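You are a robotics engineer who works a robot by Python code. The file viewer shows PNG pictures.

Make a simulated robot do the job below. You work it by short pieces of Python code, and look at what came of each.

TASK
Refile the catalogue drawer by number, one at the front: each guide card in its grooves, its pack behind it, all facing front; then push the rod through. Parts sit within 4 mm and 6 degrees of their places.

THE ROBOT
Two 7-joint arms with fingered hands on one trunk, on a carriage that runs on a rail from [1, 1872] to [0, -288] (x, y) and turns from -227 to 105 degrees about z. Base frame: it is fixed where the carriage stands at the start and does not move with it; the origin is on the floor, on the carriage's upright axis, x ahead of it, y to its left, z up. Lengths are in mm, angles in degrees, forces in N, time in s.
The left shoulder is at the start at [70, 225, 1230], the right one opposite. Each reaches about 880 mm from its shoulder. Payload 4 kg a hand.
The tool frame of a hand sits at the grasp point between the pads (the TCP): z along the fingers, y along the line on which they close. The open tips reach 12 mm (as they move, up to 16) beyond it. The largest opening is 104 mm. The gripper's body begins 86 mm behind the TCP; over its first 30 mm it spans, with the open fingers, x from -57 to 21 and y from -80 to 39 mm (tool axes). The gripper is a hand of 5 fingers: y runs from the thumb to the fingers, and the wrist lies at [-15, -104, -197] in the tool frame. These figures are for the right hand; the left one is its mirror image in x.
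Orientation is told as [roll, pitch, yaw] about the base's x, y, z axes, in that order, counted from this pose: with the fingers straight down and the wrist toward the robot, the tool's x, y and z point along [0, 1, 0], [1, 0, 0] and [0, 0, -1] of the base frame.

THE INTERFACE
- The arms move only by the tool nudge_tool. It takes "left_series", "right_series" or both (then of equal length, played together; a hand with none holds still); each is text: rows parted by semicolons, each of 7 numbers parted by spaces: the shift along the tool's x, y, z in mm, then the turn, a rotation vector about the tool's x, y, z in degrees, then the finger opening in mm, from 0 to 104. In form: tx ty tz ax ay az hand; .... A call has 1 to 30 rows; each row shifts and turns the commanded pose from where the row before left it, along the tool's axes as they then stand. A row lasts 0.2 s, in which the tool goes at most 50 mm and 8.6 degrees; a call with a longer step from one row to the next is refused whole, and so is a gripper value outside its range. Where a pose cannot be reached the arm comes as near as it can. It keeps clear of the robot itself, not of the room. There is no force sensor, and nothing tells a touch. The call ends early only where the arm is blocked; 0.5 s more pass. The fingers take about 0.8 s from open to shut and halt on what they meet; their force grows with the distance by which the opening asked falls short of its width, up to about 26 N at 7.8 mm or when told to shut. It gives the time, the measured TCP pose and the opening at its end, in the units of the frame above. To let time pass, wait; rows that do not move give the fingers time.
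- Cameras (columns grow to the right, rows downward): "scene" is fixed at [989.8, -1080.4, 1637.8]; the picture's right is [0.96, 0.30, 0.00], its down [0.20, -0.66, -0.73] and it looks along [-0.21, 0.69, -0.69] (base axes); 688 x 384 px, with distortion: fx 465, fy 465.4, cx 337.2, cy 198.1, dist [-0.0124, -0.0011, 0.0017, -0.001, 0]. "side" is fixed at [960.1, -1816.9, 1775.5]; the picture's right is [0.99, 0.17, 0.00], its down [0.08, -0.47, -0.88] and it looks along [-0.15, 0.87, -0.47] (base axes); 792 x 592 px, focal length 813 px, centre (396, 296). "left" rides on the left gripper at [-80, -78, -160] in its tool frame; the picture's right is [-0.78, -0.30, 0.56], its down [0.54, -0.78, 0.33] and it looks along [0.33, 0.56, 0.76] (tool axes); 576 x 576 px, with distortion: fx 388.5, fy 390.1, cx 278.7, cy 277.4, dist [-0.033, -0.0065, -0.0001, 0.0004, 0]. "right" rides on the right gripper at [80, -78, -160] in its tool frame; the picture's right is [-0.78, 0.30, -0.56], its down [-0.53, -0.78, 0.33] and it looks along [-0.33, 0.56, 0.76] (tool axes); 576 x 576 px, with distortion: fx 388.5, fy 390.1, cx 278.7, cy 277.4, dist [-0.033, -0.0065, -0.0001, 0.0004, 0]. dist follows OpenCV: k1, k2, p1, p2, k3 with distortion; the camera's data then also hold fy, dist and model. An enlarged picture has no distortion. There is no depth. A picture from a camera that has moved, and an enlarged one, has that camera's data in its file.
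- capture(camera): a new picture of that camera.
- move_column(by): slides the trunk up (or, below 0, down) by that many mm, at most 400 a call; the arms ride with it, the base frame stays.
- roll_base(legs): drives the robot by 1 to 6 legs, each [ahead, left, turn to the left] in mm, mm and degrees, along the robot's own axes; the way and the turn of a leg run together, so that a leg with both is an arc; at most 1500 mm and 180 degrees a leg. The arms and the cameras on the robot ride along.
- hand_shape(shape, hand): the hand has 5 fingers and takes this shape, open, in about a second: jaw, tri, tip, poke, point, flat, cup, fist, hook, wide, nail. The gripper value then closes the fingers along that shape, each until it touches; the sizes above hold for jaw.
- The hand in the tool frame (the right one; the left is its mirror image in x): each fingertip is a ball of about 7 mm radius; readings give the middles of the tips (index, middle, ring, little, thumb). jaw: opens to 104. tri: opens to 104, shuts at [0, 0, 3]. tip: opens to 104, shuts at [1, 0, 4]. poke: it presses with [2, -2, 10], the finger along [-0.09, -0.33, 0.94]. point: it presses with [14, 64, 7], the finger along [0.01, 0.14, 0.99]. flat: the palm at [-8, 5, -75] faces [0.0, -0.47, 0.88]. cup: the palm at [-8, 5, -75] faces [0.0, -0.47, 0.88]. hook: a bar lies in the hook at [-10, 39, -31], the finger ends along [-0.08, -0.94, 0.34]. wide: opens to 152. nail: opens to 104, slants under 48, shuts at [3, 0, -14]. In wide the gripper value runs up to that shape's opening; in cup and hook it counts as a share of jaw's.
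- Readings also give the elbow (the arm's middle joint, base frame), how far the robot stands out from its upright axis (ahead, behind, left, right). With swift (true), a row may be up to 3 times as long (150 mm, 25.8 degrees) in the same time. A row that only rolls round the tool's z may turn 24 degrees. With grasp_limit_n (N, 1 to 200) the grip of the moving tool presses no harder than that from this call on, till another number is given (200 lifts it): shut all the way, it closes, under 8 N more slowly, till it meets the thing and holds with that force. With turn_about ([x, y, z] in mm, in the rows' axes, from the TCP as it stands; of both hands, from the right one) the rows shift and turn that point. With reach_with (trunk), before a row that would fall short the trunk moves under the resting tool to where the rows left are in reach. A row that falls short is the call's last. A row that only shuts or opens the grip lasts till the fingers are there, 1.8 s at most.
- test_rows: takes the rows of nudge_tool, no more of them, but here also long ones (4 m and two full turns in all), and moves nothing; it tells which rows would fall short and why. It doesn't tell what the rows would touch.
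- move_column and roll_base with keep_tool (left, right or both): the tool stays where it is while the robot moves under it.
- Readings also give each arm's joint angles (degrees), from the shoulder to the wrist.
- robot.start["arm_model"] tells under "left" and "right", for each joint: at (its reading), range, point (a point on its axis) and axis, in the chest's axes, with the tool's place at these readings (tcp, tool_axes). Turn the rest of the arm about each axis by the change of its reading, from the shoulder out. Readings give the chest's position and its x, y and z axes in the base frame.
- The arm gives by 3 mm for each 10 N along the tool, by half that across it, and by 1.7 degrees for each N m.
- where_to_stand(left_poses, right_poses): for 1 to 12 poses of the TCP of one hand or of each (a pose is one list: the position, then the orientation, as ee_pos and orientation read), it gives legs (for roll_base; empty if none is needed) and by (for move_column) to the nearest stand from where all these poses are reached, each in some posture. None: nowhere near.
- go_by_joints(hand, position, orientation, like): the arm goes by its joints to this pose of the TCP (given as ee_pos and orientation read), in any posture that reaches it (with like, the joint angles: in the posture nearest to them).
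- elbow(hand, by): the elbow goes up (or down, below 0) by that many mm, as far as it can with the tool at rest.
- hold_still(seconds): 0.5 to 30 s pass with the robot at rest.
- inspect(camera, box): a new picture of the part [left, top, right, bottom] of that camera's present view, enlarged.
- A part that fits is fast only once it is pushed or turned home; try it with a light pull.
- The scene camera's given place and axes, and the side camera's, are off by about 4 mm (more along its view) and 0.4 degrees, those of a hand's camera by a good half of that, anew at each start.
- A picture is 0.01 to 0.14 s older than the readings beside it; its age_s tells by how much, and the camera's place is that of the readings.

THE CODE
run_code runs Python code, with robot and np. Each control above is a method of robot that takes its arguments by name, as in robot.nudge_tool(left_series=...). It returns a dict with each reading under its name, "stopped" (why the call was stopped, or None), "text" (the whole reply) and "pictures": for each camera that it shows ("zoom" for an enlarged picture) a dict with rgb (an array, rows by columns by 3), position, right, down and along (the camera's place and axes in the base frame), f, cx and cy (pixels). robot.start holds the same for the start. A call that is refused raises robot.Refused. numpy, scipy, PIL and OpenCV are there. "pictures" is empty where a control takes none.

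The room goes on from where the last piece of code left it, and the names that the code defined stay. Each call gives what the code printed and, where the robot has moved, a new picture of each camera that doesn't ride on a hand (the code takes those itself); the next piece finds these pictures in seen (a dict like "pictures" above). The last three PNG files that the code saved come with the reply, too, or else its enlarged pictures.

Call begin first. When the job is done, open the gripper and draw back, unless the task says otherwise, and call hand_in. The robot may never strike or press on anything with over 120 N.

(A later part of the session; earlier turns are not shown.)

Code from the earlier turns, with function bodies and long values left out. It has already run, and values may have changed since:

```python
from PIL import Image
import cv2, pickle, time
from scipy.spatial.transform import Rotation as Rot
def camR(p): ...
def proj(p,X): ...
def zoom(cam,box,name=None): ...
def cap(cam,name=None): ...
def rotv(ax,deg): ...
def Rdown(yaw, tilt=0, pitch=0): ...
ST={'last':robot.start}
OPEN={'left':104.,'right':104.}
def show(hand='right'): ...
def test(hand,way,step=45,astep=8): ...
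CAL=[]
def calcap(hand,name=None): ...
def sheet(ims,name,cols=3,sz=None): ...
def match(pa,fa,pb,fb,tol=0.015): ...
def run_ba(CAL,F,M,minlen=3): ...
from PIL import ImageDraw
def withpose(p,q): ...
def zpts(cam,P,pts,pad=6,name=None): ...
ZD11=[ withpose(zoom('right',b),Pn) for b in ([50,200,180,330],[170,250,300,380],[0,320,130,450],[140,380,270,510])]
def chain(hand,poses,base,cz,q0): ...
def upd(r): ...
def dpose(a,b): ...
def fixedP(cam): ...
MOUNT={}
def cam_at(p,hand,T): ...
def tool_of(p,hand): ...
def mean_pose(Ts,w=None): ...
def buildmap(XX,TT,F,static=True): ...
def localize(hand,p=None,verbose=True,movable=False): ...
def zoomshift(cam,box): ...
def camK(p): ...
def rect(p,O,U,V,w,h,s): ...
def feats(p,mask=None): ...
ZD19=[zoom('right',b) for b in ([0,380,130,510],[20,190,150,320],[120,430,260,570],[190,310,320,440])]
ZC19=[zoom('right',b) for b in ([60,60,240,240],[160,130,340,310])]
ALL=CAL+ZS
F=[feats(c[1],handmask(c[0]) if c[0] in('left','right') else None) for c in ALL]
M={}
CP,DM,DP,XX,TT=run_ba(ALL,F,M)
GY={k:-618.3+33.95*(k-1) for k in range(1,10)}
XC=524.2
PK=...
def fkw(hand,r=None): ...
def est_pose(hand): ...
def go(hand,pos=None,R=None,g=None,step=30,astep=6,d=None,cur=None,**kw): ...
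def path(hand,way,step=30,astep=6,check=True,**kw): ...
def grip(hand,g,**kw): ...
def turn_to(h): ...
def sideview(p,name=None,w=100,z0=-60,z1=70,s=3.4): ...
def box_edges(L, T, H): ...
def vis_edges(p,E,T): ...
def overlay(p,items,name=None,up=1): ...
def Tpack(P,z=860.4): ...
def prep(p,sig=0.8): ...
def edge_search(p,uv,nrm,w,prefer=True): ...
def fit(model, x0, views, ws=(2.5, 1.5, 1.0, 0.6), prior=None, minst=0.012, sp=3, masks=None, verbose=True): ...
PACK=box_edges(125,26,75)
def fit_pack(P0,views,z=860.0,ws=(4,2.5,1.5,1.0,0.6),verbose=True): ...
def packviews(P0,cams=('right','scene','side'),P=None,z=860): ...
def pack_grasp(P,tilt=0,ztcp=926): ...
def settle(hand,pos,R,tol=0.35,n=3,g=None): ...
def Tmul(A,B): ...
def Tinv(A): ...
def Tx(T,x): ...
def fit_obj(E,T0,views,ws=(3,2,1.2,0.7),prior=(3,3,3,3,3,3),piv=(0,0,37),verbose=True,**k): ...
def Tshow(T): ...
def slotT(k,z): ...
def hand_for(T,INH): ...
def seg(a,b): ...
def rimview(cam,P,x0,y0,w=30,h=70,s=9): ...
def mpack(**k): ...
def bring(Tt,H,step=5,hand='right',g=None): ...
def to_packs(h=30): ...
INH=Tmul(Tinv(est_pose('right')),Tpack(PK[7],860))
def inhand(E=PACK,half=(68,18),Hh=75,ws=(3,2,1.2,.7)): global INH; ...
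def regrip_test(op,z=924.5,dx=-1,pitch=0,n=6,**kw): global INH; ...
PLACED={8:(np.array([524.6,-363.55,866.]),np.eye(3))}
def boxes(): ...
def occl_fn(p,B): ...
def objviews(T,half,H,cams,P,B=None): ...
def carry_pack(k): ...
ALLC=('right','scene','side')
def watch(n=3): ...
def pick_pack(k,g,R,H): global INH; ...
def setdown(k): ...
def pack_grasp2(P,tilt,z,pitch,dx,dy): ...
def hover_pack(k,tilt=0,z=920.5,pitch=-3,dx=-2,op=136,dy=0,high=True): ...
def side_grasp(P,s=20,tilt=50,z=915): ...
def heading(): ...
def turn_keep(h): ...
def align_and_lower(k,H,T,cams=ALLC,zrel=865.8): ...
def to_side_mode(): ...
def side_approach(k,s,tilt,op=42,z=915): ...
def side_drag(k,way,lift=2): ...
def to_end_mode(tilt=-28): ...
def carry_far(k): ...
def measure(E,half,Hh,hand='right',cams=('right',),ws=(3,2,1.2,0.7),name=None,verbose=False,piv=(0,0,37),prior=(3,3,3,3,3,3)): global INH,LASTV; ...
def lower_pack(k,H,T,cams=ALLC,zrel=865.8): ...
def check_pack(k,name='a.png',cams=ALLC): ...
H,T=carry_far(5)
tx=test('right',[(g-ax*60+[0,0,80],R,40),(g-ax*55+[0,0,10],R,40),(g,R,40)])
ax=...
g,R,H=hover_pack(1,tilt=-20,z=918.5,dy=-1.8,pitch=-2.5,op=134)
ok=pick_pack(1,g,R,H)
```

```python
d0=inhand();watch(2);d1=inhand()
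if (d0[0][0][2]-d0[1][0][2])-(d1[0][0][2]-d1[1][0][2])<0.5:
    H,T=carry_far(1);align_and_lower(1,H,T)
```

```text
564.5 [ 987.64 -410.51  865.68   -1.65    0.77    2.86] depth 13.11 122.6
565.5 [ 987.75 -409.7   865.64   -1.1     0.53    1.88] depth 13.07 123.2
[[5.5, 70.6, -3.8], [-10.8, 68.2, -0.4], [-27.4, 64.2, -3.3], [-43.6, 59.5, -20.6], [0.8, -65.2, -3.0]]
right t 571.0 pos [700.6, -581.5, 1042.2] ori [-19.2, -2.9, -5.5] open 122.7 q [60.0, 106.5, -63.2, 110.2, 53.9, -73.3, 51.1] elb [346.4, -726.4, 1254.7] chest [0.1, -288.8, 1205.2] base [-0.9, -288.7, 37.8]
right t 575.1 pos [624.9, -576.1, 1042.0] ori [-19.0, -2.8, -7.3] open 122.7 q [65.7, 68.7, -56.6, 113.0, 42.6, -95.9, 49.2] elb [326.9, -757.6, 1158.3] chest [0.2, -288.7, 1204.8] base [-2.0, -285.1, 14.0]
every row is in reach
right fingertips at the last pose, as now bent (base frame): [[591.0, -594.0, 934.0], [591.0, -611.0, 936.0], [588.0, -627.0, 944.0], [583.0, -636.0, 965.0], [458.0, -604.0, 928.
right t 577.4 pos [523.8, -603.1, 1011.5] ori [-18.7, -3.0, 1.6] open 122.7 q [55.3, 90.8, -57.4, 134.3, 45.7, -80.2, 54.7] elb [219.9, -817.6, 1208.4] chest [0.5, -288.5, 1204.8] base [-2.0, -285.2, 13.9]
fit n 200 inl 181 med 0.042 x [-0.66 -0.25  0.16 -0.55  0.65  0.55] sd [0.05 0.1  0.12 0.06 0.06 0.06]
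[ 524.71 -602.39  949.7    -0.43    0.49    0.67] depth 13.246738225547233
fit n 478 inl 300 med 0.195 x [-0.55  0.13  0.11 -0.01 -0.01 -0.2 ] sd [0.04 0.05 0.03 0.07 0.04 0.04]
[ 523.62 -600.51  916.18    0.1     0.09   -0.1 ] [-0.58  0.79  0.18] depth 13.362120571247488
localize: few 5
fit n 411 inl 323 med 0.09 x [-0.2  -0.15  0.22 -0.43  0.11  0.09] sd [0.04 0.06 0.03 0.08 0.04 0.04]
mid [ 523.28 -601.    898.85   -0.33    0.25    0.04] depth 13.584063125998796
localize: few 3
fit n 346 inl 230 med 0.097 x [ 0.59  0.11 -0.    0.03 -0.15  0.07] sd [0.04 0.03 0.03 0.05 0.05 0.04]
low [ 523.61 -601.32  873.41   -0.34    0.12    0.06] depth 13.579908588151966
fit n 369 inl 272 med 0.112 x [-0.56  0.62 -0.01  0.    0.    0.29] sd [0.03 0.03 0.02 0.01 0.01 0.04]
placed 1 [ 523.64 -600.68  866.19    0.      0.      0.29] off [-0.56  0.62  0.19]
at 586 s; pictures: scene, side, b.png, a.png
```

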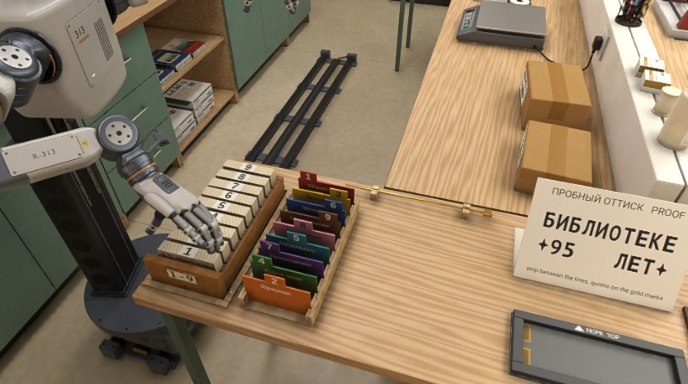

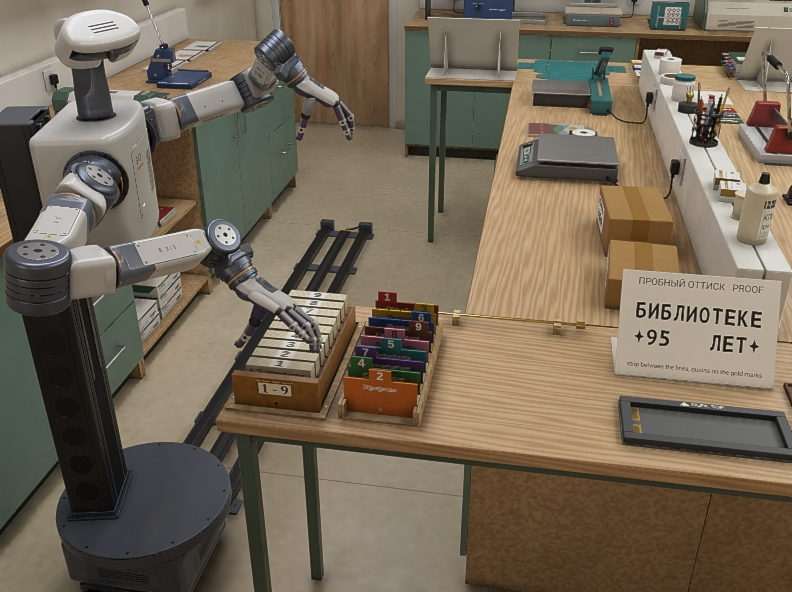

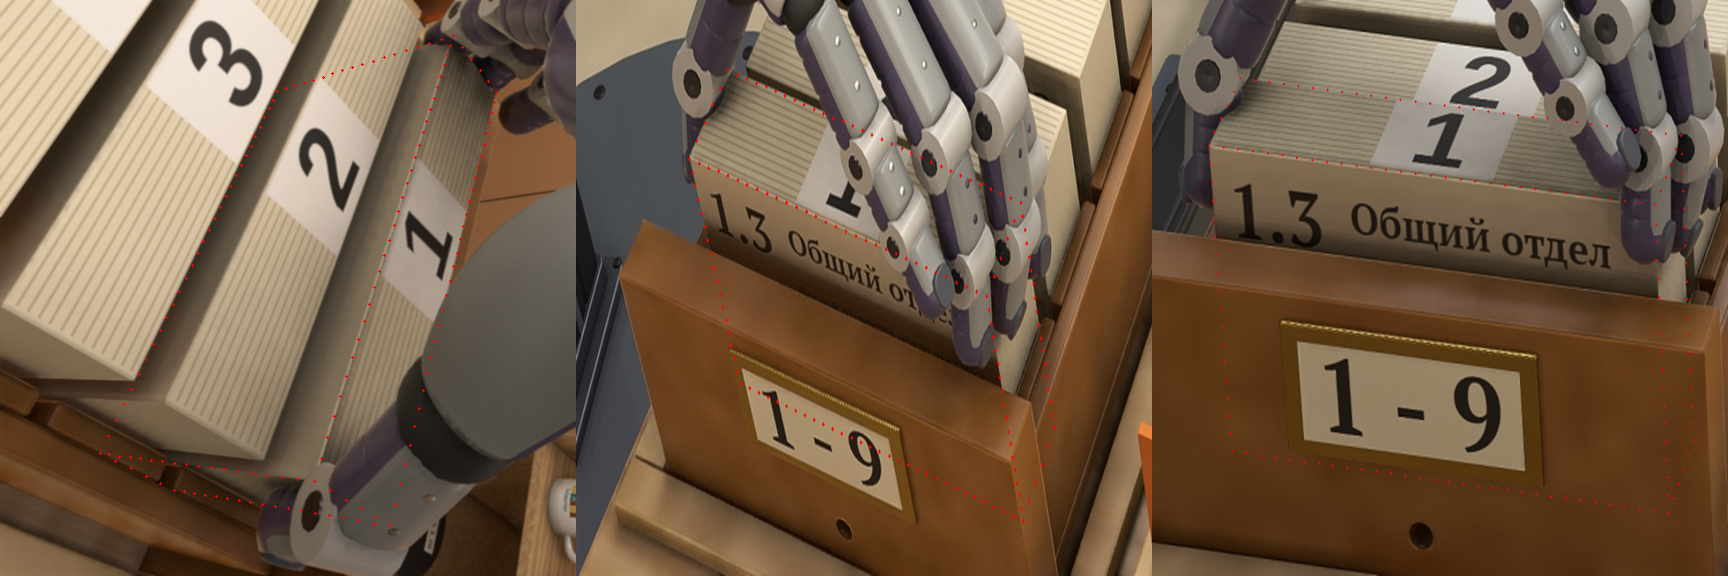

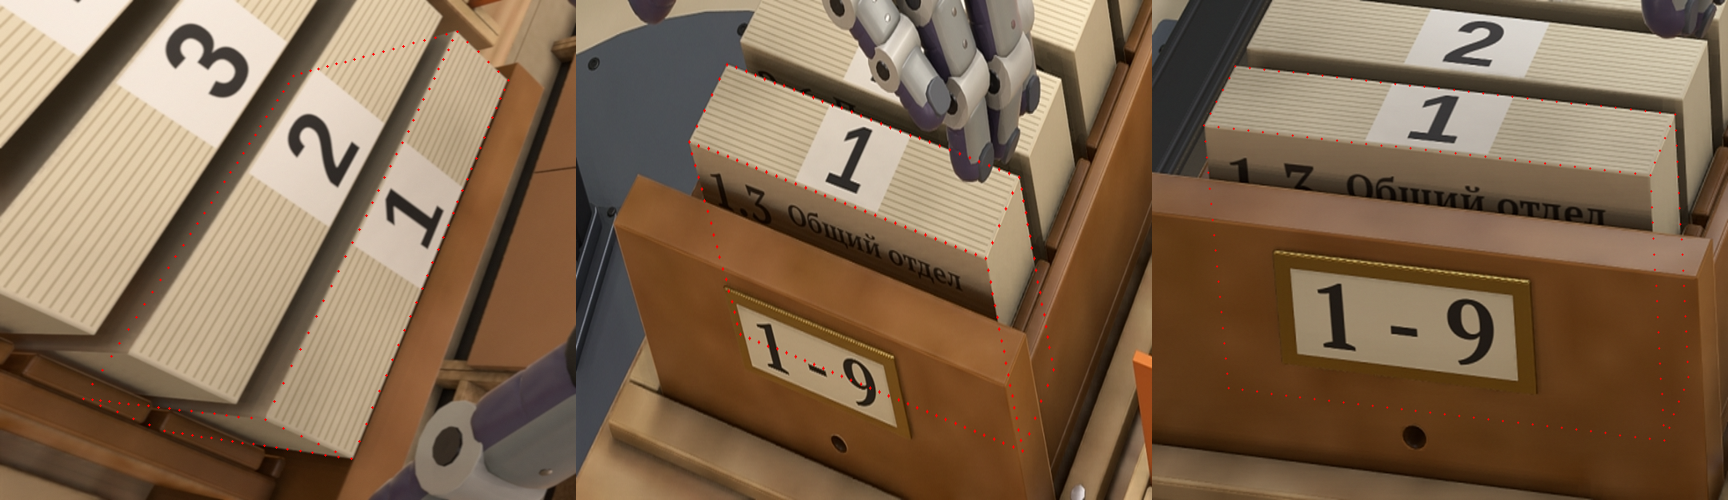

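```python
p,R=est_pose('right')
path('right',[((p[0],p[1],1060),R,135,25),((580,-560,1100),Rdown(20),135,35)]);show()
r=upd(robot.hand_shape(shape='tri',hand='right'));OPEN['right']=104
for op in (40,20,12,6):
    r=grip('right',op);print(op,r['right_opening'],r['right_fingertips'])
cap('right','a.png')
ps=[((720,-625,955),Rdown(90)),((720,-625,1060),Rdown(90)),((765,-440,955),Rdown(90)),((678,-330,955),Rdown(90)),((678,-330,1060),Rdown(90)),((566,-347,1060),Rdown(90)),((566,-347,955),Rdown(90)),((482,-415,955),Rdown(90)),((482,-618,955),Rdown(90)),((482,-618,1060),Rdown(90))]
for h in (20,35):
  for cz in (1230,):
    print(h,cz)
    for o in chain('right',ps,(0,-288,h),cz,[20,90,-20,60,130,-60,-70]): print('  ',o)
```

```text
right t 588.2 pos [579.8, -561.2, 1100.8] ori [-0.1, -0.2, 19.7] open 139.7 q [62.6, 83.9, -43.9, 113.9, 80.3, -74.3, 23.5] elb [254.7, -804.4, 1197.9] chest [-0.4, -288.0, 1204.9] base [-2.0, -285.2, 13.9]
40 37.2 [[7.7, 26.5, 3.8], [-9.0, 26.7, 4.0], [-25.4, -7.4, -56.4], [-36.6, -8.5, -62.4], [-0.2, -27.1, 2.8]]
20 18.8 [[7.5, 17.0, 4.5], [-9.4, 16.0, 4.4], [-25.4, -7.4, -56.4], [-36.6, -8.5, -62.4], [0.1, -18.1, 3.3]]
12 12.5 [[7.6, 11.0, 3.3], [-9.7, 12.1, 3.7], [-25.4, -7.4, -56.4], [-36.6, -8.5, -62.4], [0.2, -11.1, 1.3]]
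6 5.2 [[8.1, 9.8, 3.8], [-9.0, 10.1, 4.3], [-25.4, -7.4, -56.4], [-36.6, -8.5, -62.4], [-0.1, -8.9, 2.2]]
20 1230
   (np.float64(0.0), array([  63.,   51.,  -27.,   29.,   82., -100.,  -98.]), array([ 425., -646., 1146.]))
   (np.float64(0.0), array([  73.,   51.,  -22.,   32.,   75., -111.,  -91.]), array([ 434., -646., 1184.]))
   (np.float64(0.0), array([ 67.,  34., -28.,  32.,  76., -92., -83.]), array([ 460., -555., 1135.]))
   (np.float64(0.0), array([ 53.,  40., -35.,  72.,  84., -84., -54.]), array([ 424., -594., 1080.]))
   (np.float64(0.0), array([ 63.,  40., -34.,  74.,  86., -93., -47.]), array([ 446., -588., 1122.]))
   (np.float64(0.0), array([ 53.,  56., -36., 104.,  95., -84., -32.]), array([ 396., -677., 1125.]))
   (np.float64(0.0), array([ 41.,  56., -38., 102.,  90., -73., -39.]), array([ 371., -686., 1090.]))
   (np.float64(0.0), array([ 21.,  78., -29., 120., 100., -60., -42.]), array([ 298., -771., 1162.]))
   (np.float64(0.0), array([ 33., 106., -60., 104., 141., -56., -94.]), array([ 224., -798., 1302.]))
   (np.float64(0.0), array([ 53., 109., -59., 105., 136., -73., -79.]), array([ 190., -806., 1295.]))
35 1230
   (np.float64(0.0), array([ 27.,  77., -18.,  43., 112., -93., -96.]), array([ 420., -672., 1167.]))
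   (np.float64(0.0), array([  40.,   78.,   -9.,   45.,   98., -107.,  -87.]), array([ 429., -667., 1184.]))
   (np.float64(0.0), array([ 44.,  60., -19.,  53.,  92., -90., -76.]), array([ 465., -593., 1117.]))
   (np.float64(0.0), array([ 30.,  63., -20.,  85.,  94., -77., -51.]), array([ 438., -622., 1101.]))
   (np.float64(0.0), array([ 44.,  65., -20.,  87.,  96., -88., -44.]), array([ 458., -614., 1134.]))
   (np.float64(0.0), array([ -2.,  79.,  15., 113., 105., -75., -34.]), array([ 393., -697., 1172.]))
   (np.float64(0.0), array([ -8.,  70.,   9., 112.,  95., -69., -40.]), array([ 373., -693., 1114.]))
   (np.float64(0.0), array([-31.,  50.,  42., 127.,  90., -85., -44.]), array([ 261., -707., 1043.]))
   (np.float64(0.0), array([ -38.,   40.,   69.,  105.,   95., -109.,  -74.]), array([ 201., -708., 1030.]))
   (np.float64(0.0), array([ -47.,   50.,   83.,  107.,  110., -111.,  -64.]), array([ 223., -741., 1092.]))
at 594 s; pictures: scene, side, a.png
```

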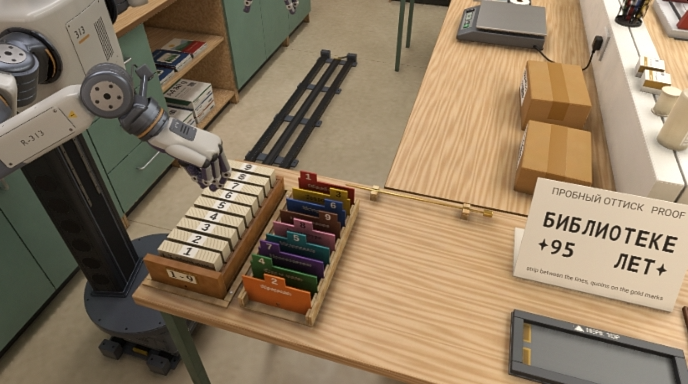

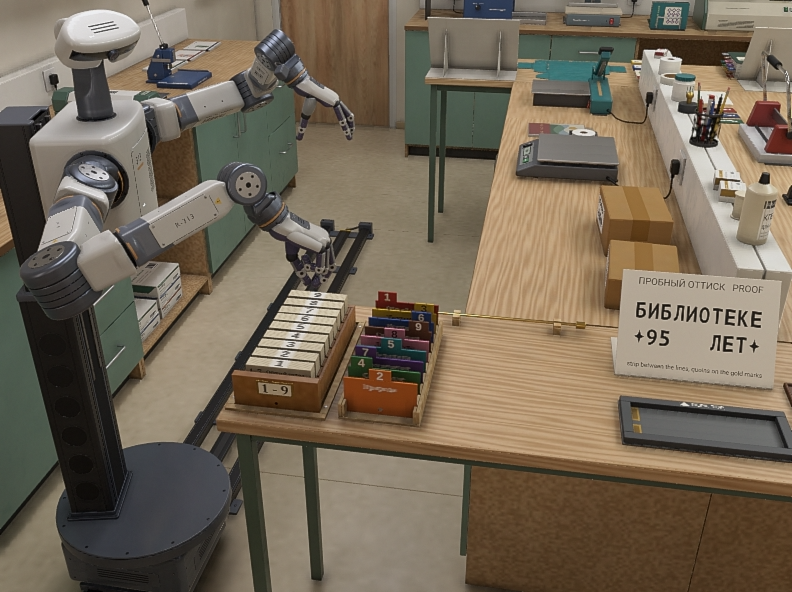

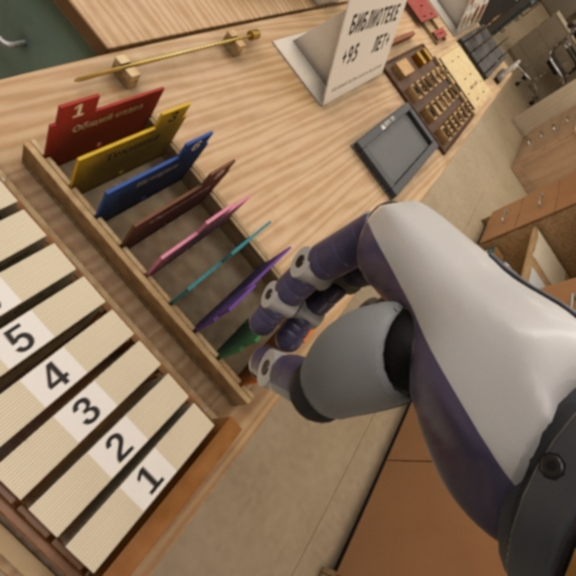

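```python
grip('right',18);turn_to(25);upd(robot.move_column(by=float(1235-ST['last']['chest position'][2])))
path('right',[((620,-480,1100),Rdown(55),18),((600,-480,1080),Rdown(90),18)],step=35,astep=7);show()
NEW0=len(CAL);ZV=[]
for ps in [(567,-347,1030),(524,-380,1000),(482,-415,1030),(524,-480,1030),(567,-450,1000),(524,-560,1010),(482,-618,1030),(567,-600,1050),(700,-600,1020),(720,-480,1020),(740,-370,1020)]:
    path('right',[(ps,Rdown(90),18)]);r=ST['last'];print(ps,r['right_joint angles'],r['right_elbow']);calcap('right')
    CAL[-1]=CAL[-1]+(est_pose('right'),)
    ZV.append([zoom('right',b) for b in ([20,200,220,400],[0,330,200,530],[130,230,330,430],[130,376,330,576])])
sheet([c[1]['rgb'] for c in CAL[NEW0:]],'a.png',4,(400,400))
```

```text
right t 600.0 pos [599.5, -480.4, 1079.8] ori [-0.2, -0.2, 90.0] open 16.6 q [55.1, 84.0, -44.2, 95.4, 117.9, -79.4, -55.2] elb [345.7, -745.2, 1218.8] chest [-0.3, -288.6, 1233.1] base [-0.9, -287.8, 25.2]
(567, -347, 1030) [58.1, 71.9, -52.6, 107.2, 104.0, -68.7, -35.6] [391.6, -704.6, 1177.3]
(524, -380, 1000) [50.2, 82.3, -53.4, 116.1, 106.5, -59.0, -39.1] [348.6, -741.5, 1198.0]
(482, -415, 1030) [49.4, 95.2, -52.4, 124.7, 115.1, -56.1, -42.6] [297.9, -770.7, 1250.8]
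(524, -480, 1030) [49.0, 98.3, -54.3, 112.2, 124.8, -61.5, -59.3] [288.2, -779.1, 1262.5]
(567, -450, 1000) [48.4, 86.6, -52.5, 105.1, 116.1, -63.1, -55.2] [333.5, -754.3, 1215.2]
(524, -560, 1010) [46.1, 106.4, -61.1, 105.6, 135.5, -61.4, -78.9] [251.4, -782.2, 1293.4]
(482, -618, 1030) [49.8, 116.9, -68.0, 106.6, 142.3, -65.5, -89.2] [198.7, -788.0, 1327.4]
(567, -600, 1050) [47.0, 101.5, -53.1, 91.5, 134.1, -75.4, -79.3] [271.7, -779.7, 1276.0]
(700, -600, 1020) [62.2, 71.6, -48.4, 53.4, 111.5, -93.8, -83.7] [395.8, -702.5, 1184.8]
(720, -480, 1020) [64.5, 62.4, -48.6, 61.1, 105.5, -87.7, -69.9] [429.6, -663.7, 1165.6]
(740, -370, 1020) [70.1, 49.9, -52.2, 57.4, 99.7, -84.1, -62.5] [463.8, -598.9, 1161.0]
at 614 s; pictures: scene, side, a.png
```

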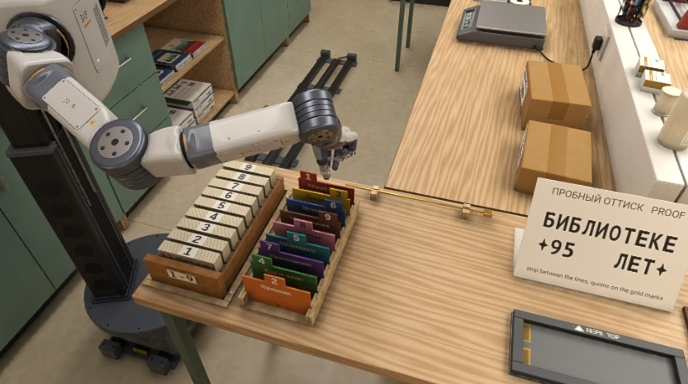

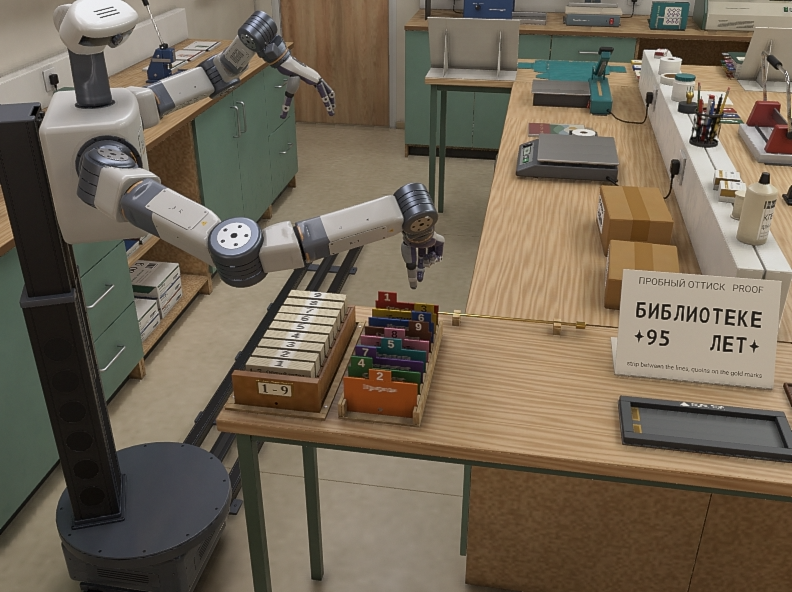

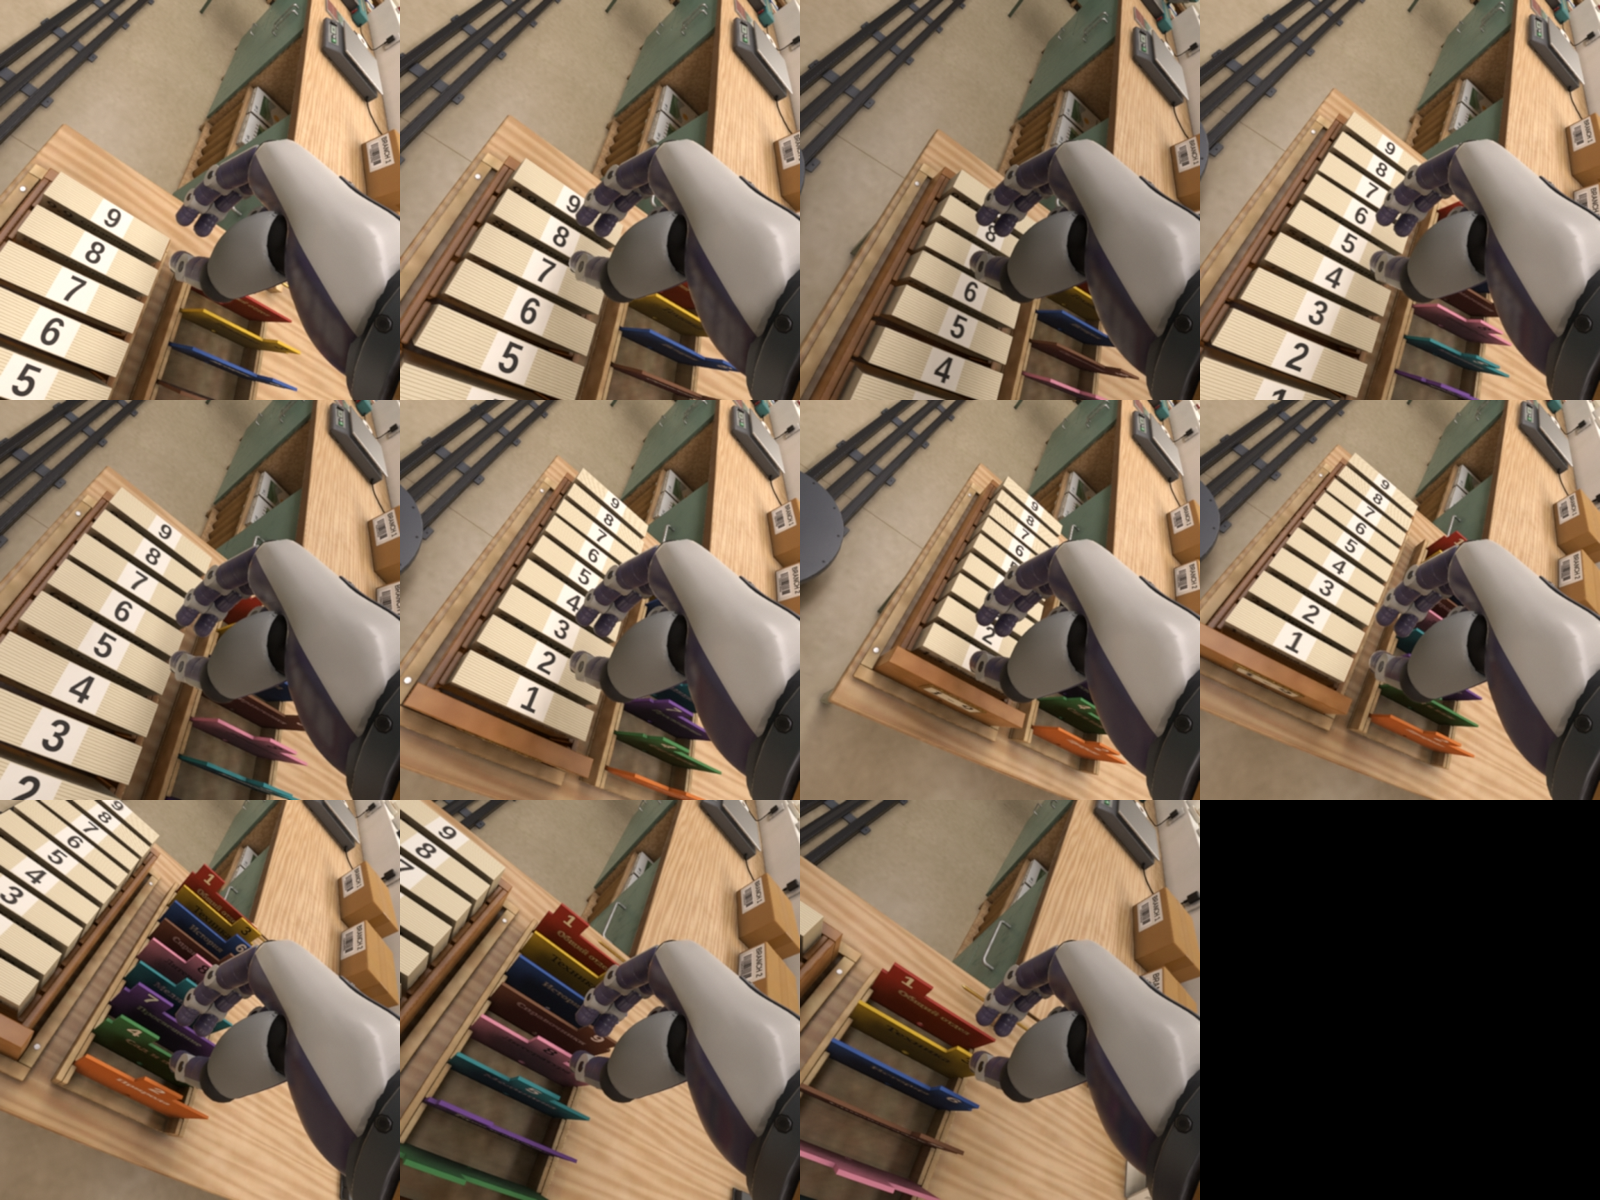

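```python
def handmask(hand,closed=True):
    m=np.full((576,576),255,np.uint8)
    poly=np.array([(235,330),(262,275),(305,205),(330,180),(380,175),(430,185),(576,290),(576,576),(490,576),(410,440),(300,435),(235,385)])
    cv2.fillPoly(m,[poly.astype(np.int32)],0); return m
Fold={id(c[1]):f for c,f in zip(ALL,F)};idx_old={id(c[1]):i for i,c in enumerate(ALL)};Mold=M;ALLold=ALL;CPold=CP
ZS2=[('scene',zoom('scene',b),None) for b in ([120,150,330,320],[130,220,260,310],[180,150,310,240])]+[('side',zoom('side',b),None) for b in ([210,280,380,425],[320,280,460,430])]
ALL=ALLold+[c[:3] for c in CAL[NEW0:]]+ZS2
F=[Fold.get(id(c[1])) or feats(c[1],handmask(c[0]) if c[0]=='right' else None) for c in ALL]
M=dict(Mold)
for b in range(len(ALLold),len(ALL)):
    for a in range(b):
        if ALL[a][0]==ALL[b][0] and ALL[a][0] in('scene','side'): continue
        M[a,b]=match(ALL[a][1],F[a],ALL[b][1],F[b],tol=0.014)
CP,DM,DP,XX,TT=run_ba(ALL,F,M)
print([sum(any(a==k for a,_ in t) for t in TT) for k in range(len(ALLold),len(ALL))])
print(np.mean([CP[i]['position']-CPold[i]['position'] for i in range(23)],0))
N0=len(ALLold)
for j in range(11): print(dpose(tool_of(CP[N0+j],'right'),CAL[NEW0+j][3]))
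```

```text
pts 1771 obs 7882 median px 0.2146914329372809 inl 0.9151230652118751
[[-1.15  1.64 -1.79  0.   -0.08 -0.29]
 [-0.59  0.66 -0.83 -0.07 -0.05  0.11]
 [-1.9  -0.49 -3.42  0.54 -0.47  0.14]
 [ 1.72  4.4   3.01  0.01 -0.23 -0.04]]
[[-0.45 -0.   -0.2   0.07  0.07  0.  ]
 [-0.92  0.7   1.06 -0.13 -0.07 -0.1 ]
 [ 0.39  0.07  0.12 -0.09 -0.08  0.03]
 [-0.45 -0.7   0.19  0.03  0.07 -0.04]
 [-0.24 -0.7   0.31  0.01  0.05  0.03]
 [-0.09  0.41  0.73 -0.04  0.05  0.04]
 [ 0.13  0.59 -0.73 -0.06 -0.02  0.  ]
 [-0.34  0.15 -0.64  0.11 -0.01 -0.1 ]
 [ 0.36  0.14  0.06 -0.01  0.14 -0.03]
 [ 2.25 -0.58 -0.03 -0.02 -0.02  0.08]
 [ 0.19 -0.34  1.01 -0.14 -0.08 -0.01]
 [-0.25  0.53 -0.56 -0.1  -0.04 -0.08]
 [-0.34  1.14 -0.89  0.05 -0.07 -0.05]
 [ 0.4  -1.21 -0.06  0.01 -0.07 -0.04]
 [-0.06 -0.55  0.16 -0.03 -0.1   0.02]
 [-0.61  1.18  0.61 -0.09 -0.04  0.  ]
 [ 0.41 -0.57 -0.22 -0.07 -0.05  0.12]
 [-0.36 -0.11  0.53 -0.01  0.04  0.01]
 [-0.97  0.44  0.08  0.06  0.01 -0.07]
 [ 0.19  0.41  0.26 -0.03  0.01 -0.06]
 [-0.71  0.45 -0.22  0.01 -0.07 -0.06]
 [ 0.46  0.16 -0.54  0.1   0.02  0.08]
 [ 0.97 -1.04  0.72  0.07  0.17  0.01]
 [ 0.    0.   -0.   -0.    0.   -0.  ]
 [-0.   -0.    0.    0.   -0.    0.  ]
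 [-0.    0.   -0.   -0.   -0.    0.  ]
 [-0.    0.   -0.   -0.   -0.   -0.  ]
 [-0.   -0.    0.    0.   -0.    0.  ]
 [ 0.46 -0.41  0.78  0.04  0.03  0.01]
 [ 0.27 -0.26  0.47  0.09 -0.02  0.01]
 [-0.6   0.44 -0.23 -0.04  0.1  -0.01]
 [-0.18 -0.27 -0.27  0.07  0.03  0.01]
 [ 0.51  0.46 -0.99 -0.04 -0.11  0.03]
 [-0.55 -0.1  -1.03  0.03  0.06 -0.01]
 [-0.51  0.16 -1.13  0.08  0.03  0.02]
 [ 1.15 -0.66  1.18 -0.04  0.05  0.09]
 [-1.03  0.37 -0.52  0.03 -0.04  0.04]
 [-0.61  0.23 -0.    0.05 -0.07  0.05]
 [ 0.97 -0.32 -0.27  0.03 -0.01 -0.05]
 [-0.   -0.   -0.    0.   -0.   -0.  ]
 [ 0.    0.    0.   -0.    0.   -0.  ]
 [ 0.    0.    0.   -0.    0.   -0.  ]
 [ 0.    0.    0.   -0.    0.   -0.  ]
 [-0.    0.   -0.   -0.   -0.   -0.  ]]
[147, 180, 173, 261, 224, 266, 205, 262, 179, 164, 119, 67, 41, 29, 59, 59]
[-0.04  0.25  0.07]
[ 0.6   0.54 -0.94  0.01 -0.06 -0.05]
[-0.3   0.37 -0.84  0.01  0.01  0.01]
[-0.22  0.17 -1.44  0.03 -0.01  0.01]
[-0.14  0.28 -0.92  0.02  0.01  0.03]
[ 0.33  0.47 -0.73  0.02  0.01 -0.01]
[ 0.13  0.24 -0.28  0.07 -0.02 -0.01]
[ 0.07 -0.03 -0.14 -0.01 -0.   -0.09]
[-0.23  0.91 -0.73  0.06  0.09 -0.01]
[-0.76  0.63  0.59  0.03  0.01  0.  ]
[-0.42  0.05  0.28  0.1   0.03 -0.06]
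[-0.39  0.29  0.89  0.05 -0.02  0.02]
at 614 s; pictures: 1194_zoom.png, 1195_zoom.png, 1196_zoom.png
```

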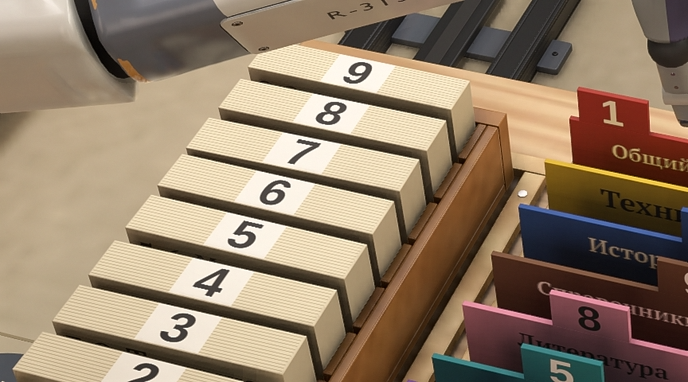

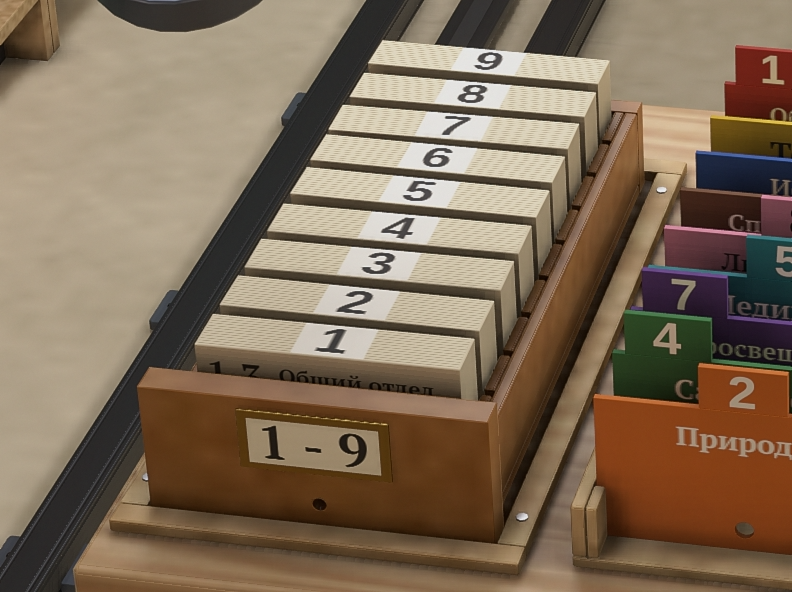

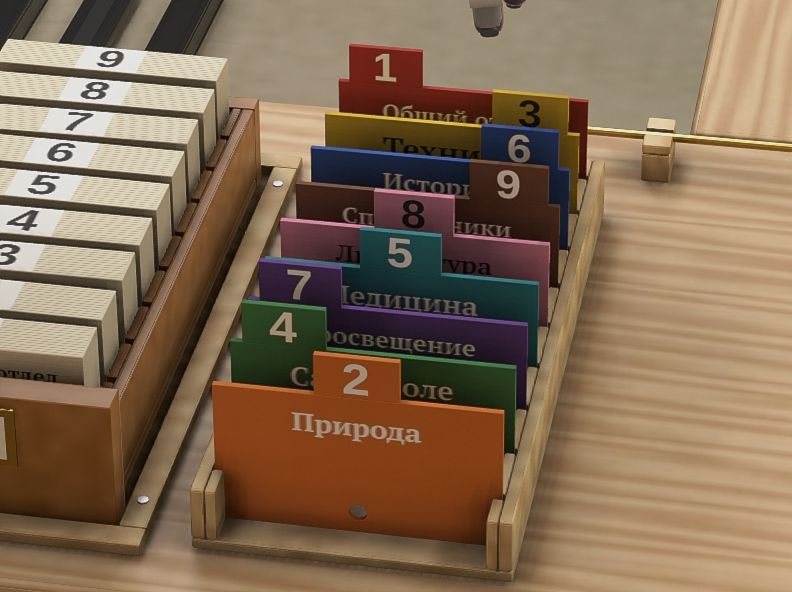

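```python
SC=CP[23];SD=CP[25];PSC,PSD=fixedP('scene'),fixedP('side');MAP=buildmap(XX,TT,F)
Ts=[];Rs=[]
for i in list(range(len(ALL))):
    if ALL[i][0]=='right':
        pp,RR=ALL[i][2];Ts.append((CP[i]['position']-pp)@RR);Rs.append((camR(CP[i])@RR).T)
MOUNT['right']=(np.mean(Ts,0),Rot.from_matrix(np.array(Rs)).mean().as_matrix());print(MOUNT['right'][0])
def rimim(zp,x0,y0,w=24,h=76,s=9,lab=''):
    im=Image.fromarray(np.clip(rect(zp,(x0,y0+h,910),(1,0,0),(0,-1,0),w,h,s)*1.3,0,255).astype(np.uint8));d=ImageDraw.Draw(im,'RGBA')
    for k in range(1,10):
        for sg in(-1,1):
            v=(y0+h-(GY[k]+sg*2.1))*s;d.line([(0,v),(14,v)],fill=(0,255,255,255));d.line([(w*s-14,v),(w*s,v)],fill=(0,255,255,255));d.line([(0,v),(w*s,v)],fill=(0,255,255,70))
    for x in (455.2,460.7,587.7,593.2): d.line([((x-x0)*s,0),((x-x0)*s,h*s)],fill=(0,255,255,70))
    d.text((2,2),lab,fill=(255,255,0,255));return im
ims=[rimim(withpose(ZD11[0],CP[11]),445,-390,lab='old11'),rimim(withpose(ZD11[1],CP[11]),580,-390,lab='old11'),rimim(withpose(ZD19[3],CP[19]),580,-626,lab='old19'),
 rimim(withpose(ZV[2][0],CP[N0+2]),445,-390,lab='new2'),rimim(withpose(ZV[2][1],CP[N0+2]),445,-460,lab='new2'),rimim(withpose(ZV[6][0],CP[N0+6]),445,-626,lab='new6')]
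ims+=[rimim(zpts('scene',PSC,[(x,y,910) for x in(580,604) for y in (y0,y0+76)],pad=2),580,y0,lab='scene') for y0 in(-390,-626)]
sheet(ims,'a.png',8)
```

```text
[  81.43  -80.45 -160.21]
at 614 s; pictures: a.png
```

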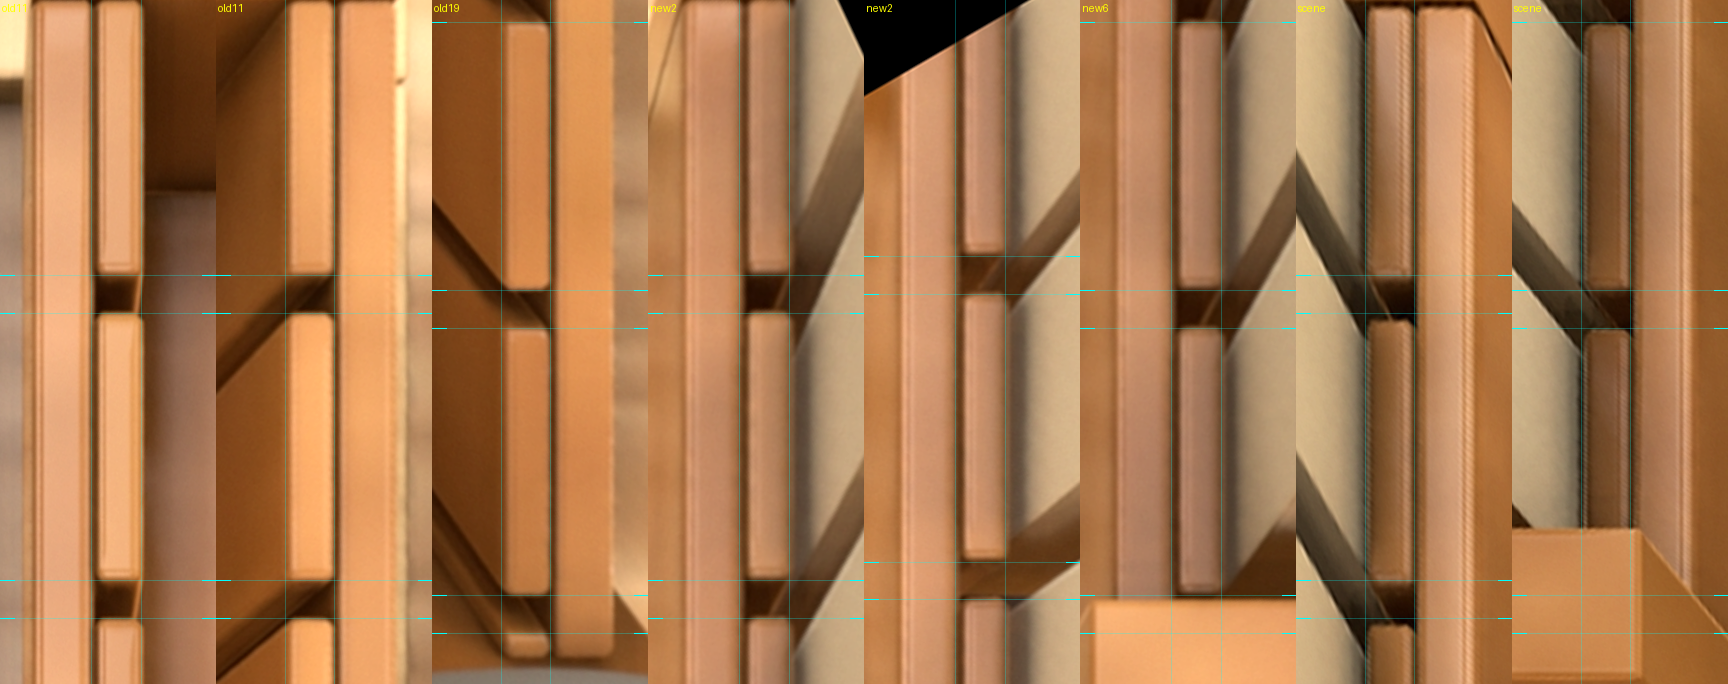

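```python
def card_edges(xo,W=136,Hc=75,t=3,tw=40,th=22):
    o=[(-W/2,0),(W/2,0),(W/2,Hc),(xo+tw/2,Hc),(xo+tw/2,Hc+th),(xo-tw/2,Hc+th),(xo-tw/2,Hc),(-W/2,Hc)];E=[]
    for i in range(8):
        a,b=np.array(o[i]),np.array(o[(i+1)%8]);d=(b-a)/np.linalg.norm(b-a);nn=np.array([d[1],0,-d[0]])
        for s in(-1,1): E.append((np.array([a[0],s*t/2,a[1]]),np.array([b[0],s*t/2,b[1]]),[nn,np.array([0,s,0.])]))
    return E
TAB={k:{1:-42.5,2:0,0:42.5}[k%3] for k in range(1,10)}
RK={1:-328,3:-364.7,6:-401.6,9:-438.7,8:-476,5:-512.7,7:-549.6,4:-586.4,2:-623.2}
def rack_boxes(skip=()):
    B=[((640,-645,860),(656.5,-310,889.5)),((783.5,-645,860),(800,-310,889.5))]
    for k,y in RK.items():
        if k in skip: continue
        B+=[((652,y-1.4,864),(788,y+1.4,939)),((720+TAB[k]-20,y-1.4,939),(720+TAB[k]+20,y+1.4,961))]
    return B
VS=[withpose(z,CP[19]) for z in ZC19]+[withpose(z,CP[N0+j]) for j in (8,9,10) for z in ZV[j]]+[CP[i] for i in (1,5,7,13,14,21,22)]+[CP[-1]]
CK={}
for k in RK:
    for v in VS: v['occl']=occl_fn(v,rack_boxes((k,))+boxes())
    def model(x,p): return card_edges(x[5],W=x[6],th=x[7],tw=x[8]),(np.array([x[0],x[1],x[2]-75]),rotv([0,0,1],x[3]+1e-9)@rotv([1,0,0],x[4]+1e-9)),p
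    print(k,end=' ');x=fit(model,[720,RK[k],939.5,0,0,TAB[k],136,22,40],VS,ws=(2,1.2,.8,.5),prior=np.array([2,2,2,1,1,2,2,2,2.]),sp=2)
    CK[k]=x
```

```text
1 fit n 1895 inl 1244 med 0.151 x [ 718.97 -327.38  940.83    0.05    0.24  -41.71  135.14   22.55   39.68] sd [0.03 0.02 0.04 0.01 0.02 0.04 0.06 0.05 0.06]
3 fit n 2629 inl 1777 med 0.179 x [ 718.99 -364.68  941.63    0.02    0.04   42.03  135.52   20.51   39.79] sd [0.03 0.02 0.03 0.01 0.01 0.05 0.06 0.07 0.09]
6 fit n 3037 inl 2114 med 0.166 x [ 718.88 -401.73  941.75   -0.06    0.     42.39  135.23   21.77   40.  ] sd [0.03 0.02 0.03 0.01 0.02 0.05 0.05 0.05 0.07]
9 fit n 3184 inl 2134 med 0.177 x [ 718.89 -438.68  941.73   -0.07   -0.04   42.08  135.38   21.56   40.  ] sd [0.02 0.02 0.03 0.01 0.01 0.05 0.05 0.06 0.08]
8 fit n 3079 inl 2020 med 0.203 x [ 719.07 -475.61  941.78   -0.03   -0.01    0.1   135.87   21.81   40.41] sd [0.03 0.01 0.03 0.01 0.01 0.04 0.05 0.05 0.06]
5 fit n 3190 inl 2243 med 0.172 x [ 718.8  -512.53  941.71   -0.02   -0.03    0.26  135.33   21.77   40.13] sd [0.02 0.02 0.03 0.01 0.01 0.04 0.04 0.05 0.07]
7 fit n 2861 inl 1706 med 0.222 x [ 718.85 -549.64  941.74    0.03   -0.11  -41.84  136.21   21.93   40.26] sd [0.03 0.02 0.03 0.01 0.02 0.04 0.06 0.04 0.06]
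4 fit n 2654 inl 1584 med 0.221 x [ 718.73 -586.55  941.87    0.06   -0.17  -41.67  136.43   21.73   40.34] sd [0.03 0.02 0.03 0.01 0.02 0.04 0.06 0.05 0.07]
2 fit n 2393 inl 1372 med 0.194 x [ 718.88 -623.41  941.52   -0.02   -0.13    0.27  135.53   21.87   39.63] sd [0.02 0.02 0.03 0.01 0.02 0.05 0.05 0.06 0.08]
at 614 s; pictures: none, as the robot has not moved
```

```python
TAB={k:{1:-42.,2:0,0:42.}[k%3] for k in range(1,10)}
RK={k:CK[k][1] for k in RK};RK[1]=-327.6
HC=75.5
def CE(k): return card_edges(TAB[k],W=135.7,Hc=HC,th=22)
def Track(k): return np.array([718.9,RK[k],941.7-HC]),np.eye(3)
def card_grasp(k): return np.array([718.9+TAB[k]-0.9,RK[k],956.5]),Rdown(90)
def hover_card(k,op=15):
    g,R=card_grasp(k)
    p,_=est_pose('right')
    path('right',[((p[0],p[1],max(p[2],1010)),R,op,25),((g[0],g[1],1010),R,op,35),((g[0],g[1],982),R,op,15)])
    P=localize('right',movable=True);H=tool_of(P,'right');print(dpose(H,(g,R)))
    go('right',(g[0],g[1],972),R,cur=H,step=8)
    P=localize('right',movable=True,verbose=False);H=tool_of(P,'right')
    go('right',g,R,cur=H,step=5)
    P=localize('right',movable=True,verbose=False);H=tool_of(P,'right');print('err',dpose(H,(g,R)));return H
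H=hover_card(8)
zoom('right',[180,260,380,460],'a.png')
```

```text
loc n 147 inl 96 d [-0.2   0.05  0.52  0.05  0.02 -0.  ] sd [0.13 0.12 0.17 0.01 0.02 0.01]
[-2.99  0.84 26.31  0.23  0.37 -0.  ]
err [-0.51 -1.06  0.34 -0.27  0.29 -0.  ]
at 619 s; pictures: scene, side, a.png
```

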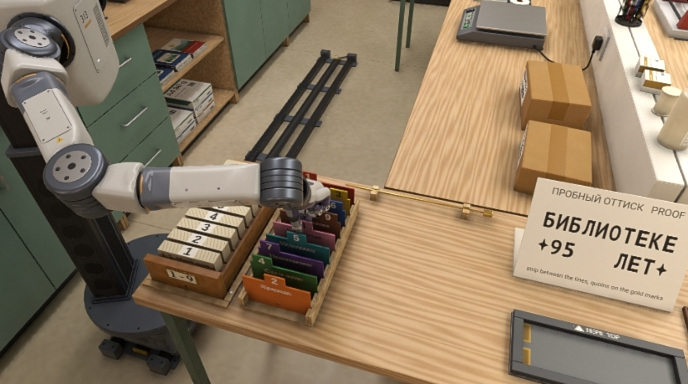

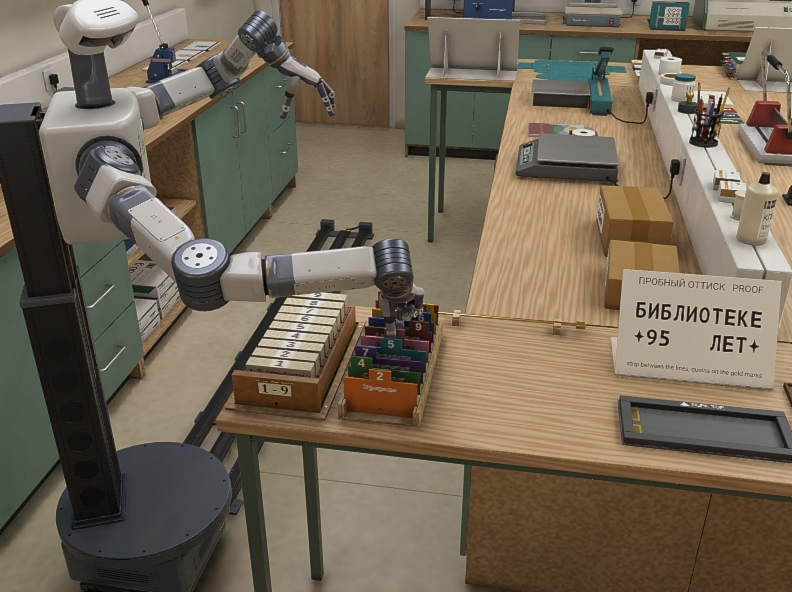

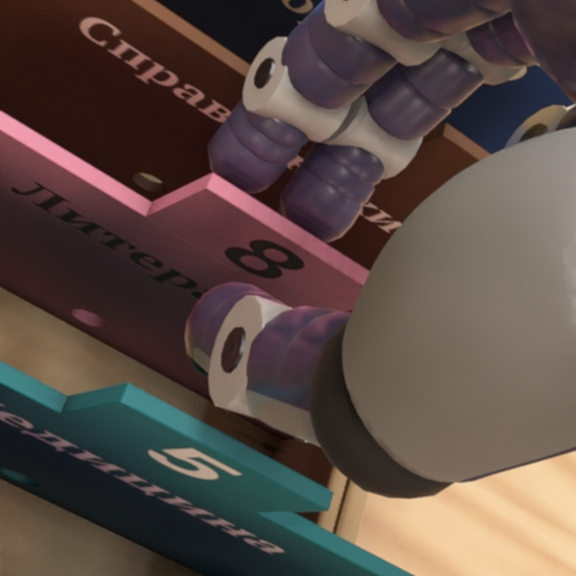

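```python
def cardviews(T,k,cams,P,B):
    pts=[T[0]+T[1]@[sx*72,sy*6,sz] for sx in(-1,1) for sy in(-1,1) for sz in(-5,100)]
    V=[zpts(c,{'right':P,'scene':PSC,'side':PSD}[c],pts,pad=3) for c in cams]
    for v,c in zip(V,cams):
        f=occl_fn(v,B)
        if c=='right':
            def occ(X,uv,f=f,P=P):
                q=np.clip(np.round(proj(P,X)).astype(int),0,575); return f(X,uv)|(HM[q[:,1],q[:,0]]==0)
            v['occl']=occ
        else: v['occl']=f
    return V
HM=np.full((576,576),255,np.uint8)
cv2.fillPoly(HM,[np.array([(243,345),(262,300),(305,240),(380,195),(430,195),(576,290),(576,576),(490,576),(410,420),(340,430),(295,428),(283,405),(245,385)],np.int32)],0)
INRACK=set(range(1,10));INDR={}
def cboxes(k):
    B=boxes()+rack_boxes([j for j in RK if j not in INRACK or j==k])
    for j in INDR:
        if j!=k: B+=[((XC-68,GY[j]-1.4,866),(XC+68,GY[j]+1.4,941)),((XC+TAB[j]-20,GY[j]-1.4,941),(XC+TAB[j]+20,GY[j]+1.4,963))]
    return B
def mcard(k,cams=('right',),ws=(2,1.2,.8,.5),name=None,prior=(2,2,2,3,2,2),verbose=False):
    global INH,LASTP
    P=localize('right',movable=True,verbose=verbose);H=tool_of(P,'right');T0=Tmul(H,INH);LASTP=P
    V=cardviews(T0,k,cams,P,cboxes(k));T=fit_obj(CE(k),T0,V,ws=ws,piv=(TAB[k],0,87),prior=prior,sp=2,verbose=verbose)
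    INH=Tmul(Tinv(H),T)
    if name: sheet([overlay(v,[(CE(k),T,(0,255,0,255))]) for v in V],name,len(V),(640,640) if len(V)<3 else (576,576))
    return H,T
k=8;g,R=card_grasp(k);go('right',g,R,cur=H)
r=grip('right',0);print(r['right_opening'],r['right_fingertips'])
H=tool_of(localize('right',movable=True),'right');INH=Tmul(Tinv(H),Track(k))
H,T=mcard(k,verbose=True);print(Tshow(T),H[0])
go('right',d=(0,0,12),step=4);H,T=mcard(k,verbose=True);print(Tshow(T),H[0])
go('right',d=(0,0,30),step=6);H,T=mcard(k,ws=(5,3,2,1.2,.8,.5),verbose=True,name='a.png');print(Tshow(T),H[0],ST['last']['right_opening'])
```

```text
0.0 [[10.8, 5.4, 3.7], [-5.7, 4.5, 3.0], [-24.8, -6.9, -57.5], [-36.3, -6.9, -63.7], [1.4, -7.0, 3.0]]
loc n 159 inl 100 d [-0.04 -0.1   0.11  0.05  0.   -0.03] sd [0.13 0.15 0.19 0.02 0.02 0.01]
loc n 148 inl 96 d [-0.06 -0.1   0.39  0.03  0.01 -0.03] sd [0.12 0.13 0.18 0.01 0.02 0.01]
fit n 182 inl 162 med 0.117 x [ 0.23  0.63 -0.84  0.15  0.87  0.77] sd [0.16 0.26 0.6  0.07 0.21 0.1 ]
[ 717.76 -474.87  865.6     0.12    0.88    0.77] [ 718.37 -475.07  956.6 ]
loc n 143 inl 99 d [ 0.24 -0.1  -0.52 -0.03  0.09 -0.02] sd [0.12 0.12 0.17 0.02 0.02 0.01]
fit n 194 inl 176 med 0.084 x [-1.72 -0.79  0.19  0.46 -0.71 -0.21] sd [0.14 0.23 0.53 0.07 0.15 0.08]
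[ 717.65 -474.91  877.41    0.64    0.11    0.43] [ 718.83 -475.12  968.22]
loc n 157 inl 106 d [-0.35  0.19 -0.1  -0.01  0.09 -0.06] sd [0.12 0.11 0.18 0.02 0.02 0.01]
fit n 186 inl 148 med 0.092 x [-3.96 -1.23 10.68 -3.15 -1.44  4.73] sd [0.13 0.26 0.59 0.08 0.13 0.08]
[ 715.33 -481.68  918.1    -2.6    -1.27    5.31] [ 718.18 -475.83  998.12] 0.0
at 623 s; pictures: scene, side, a.png
```

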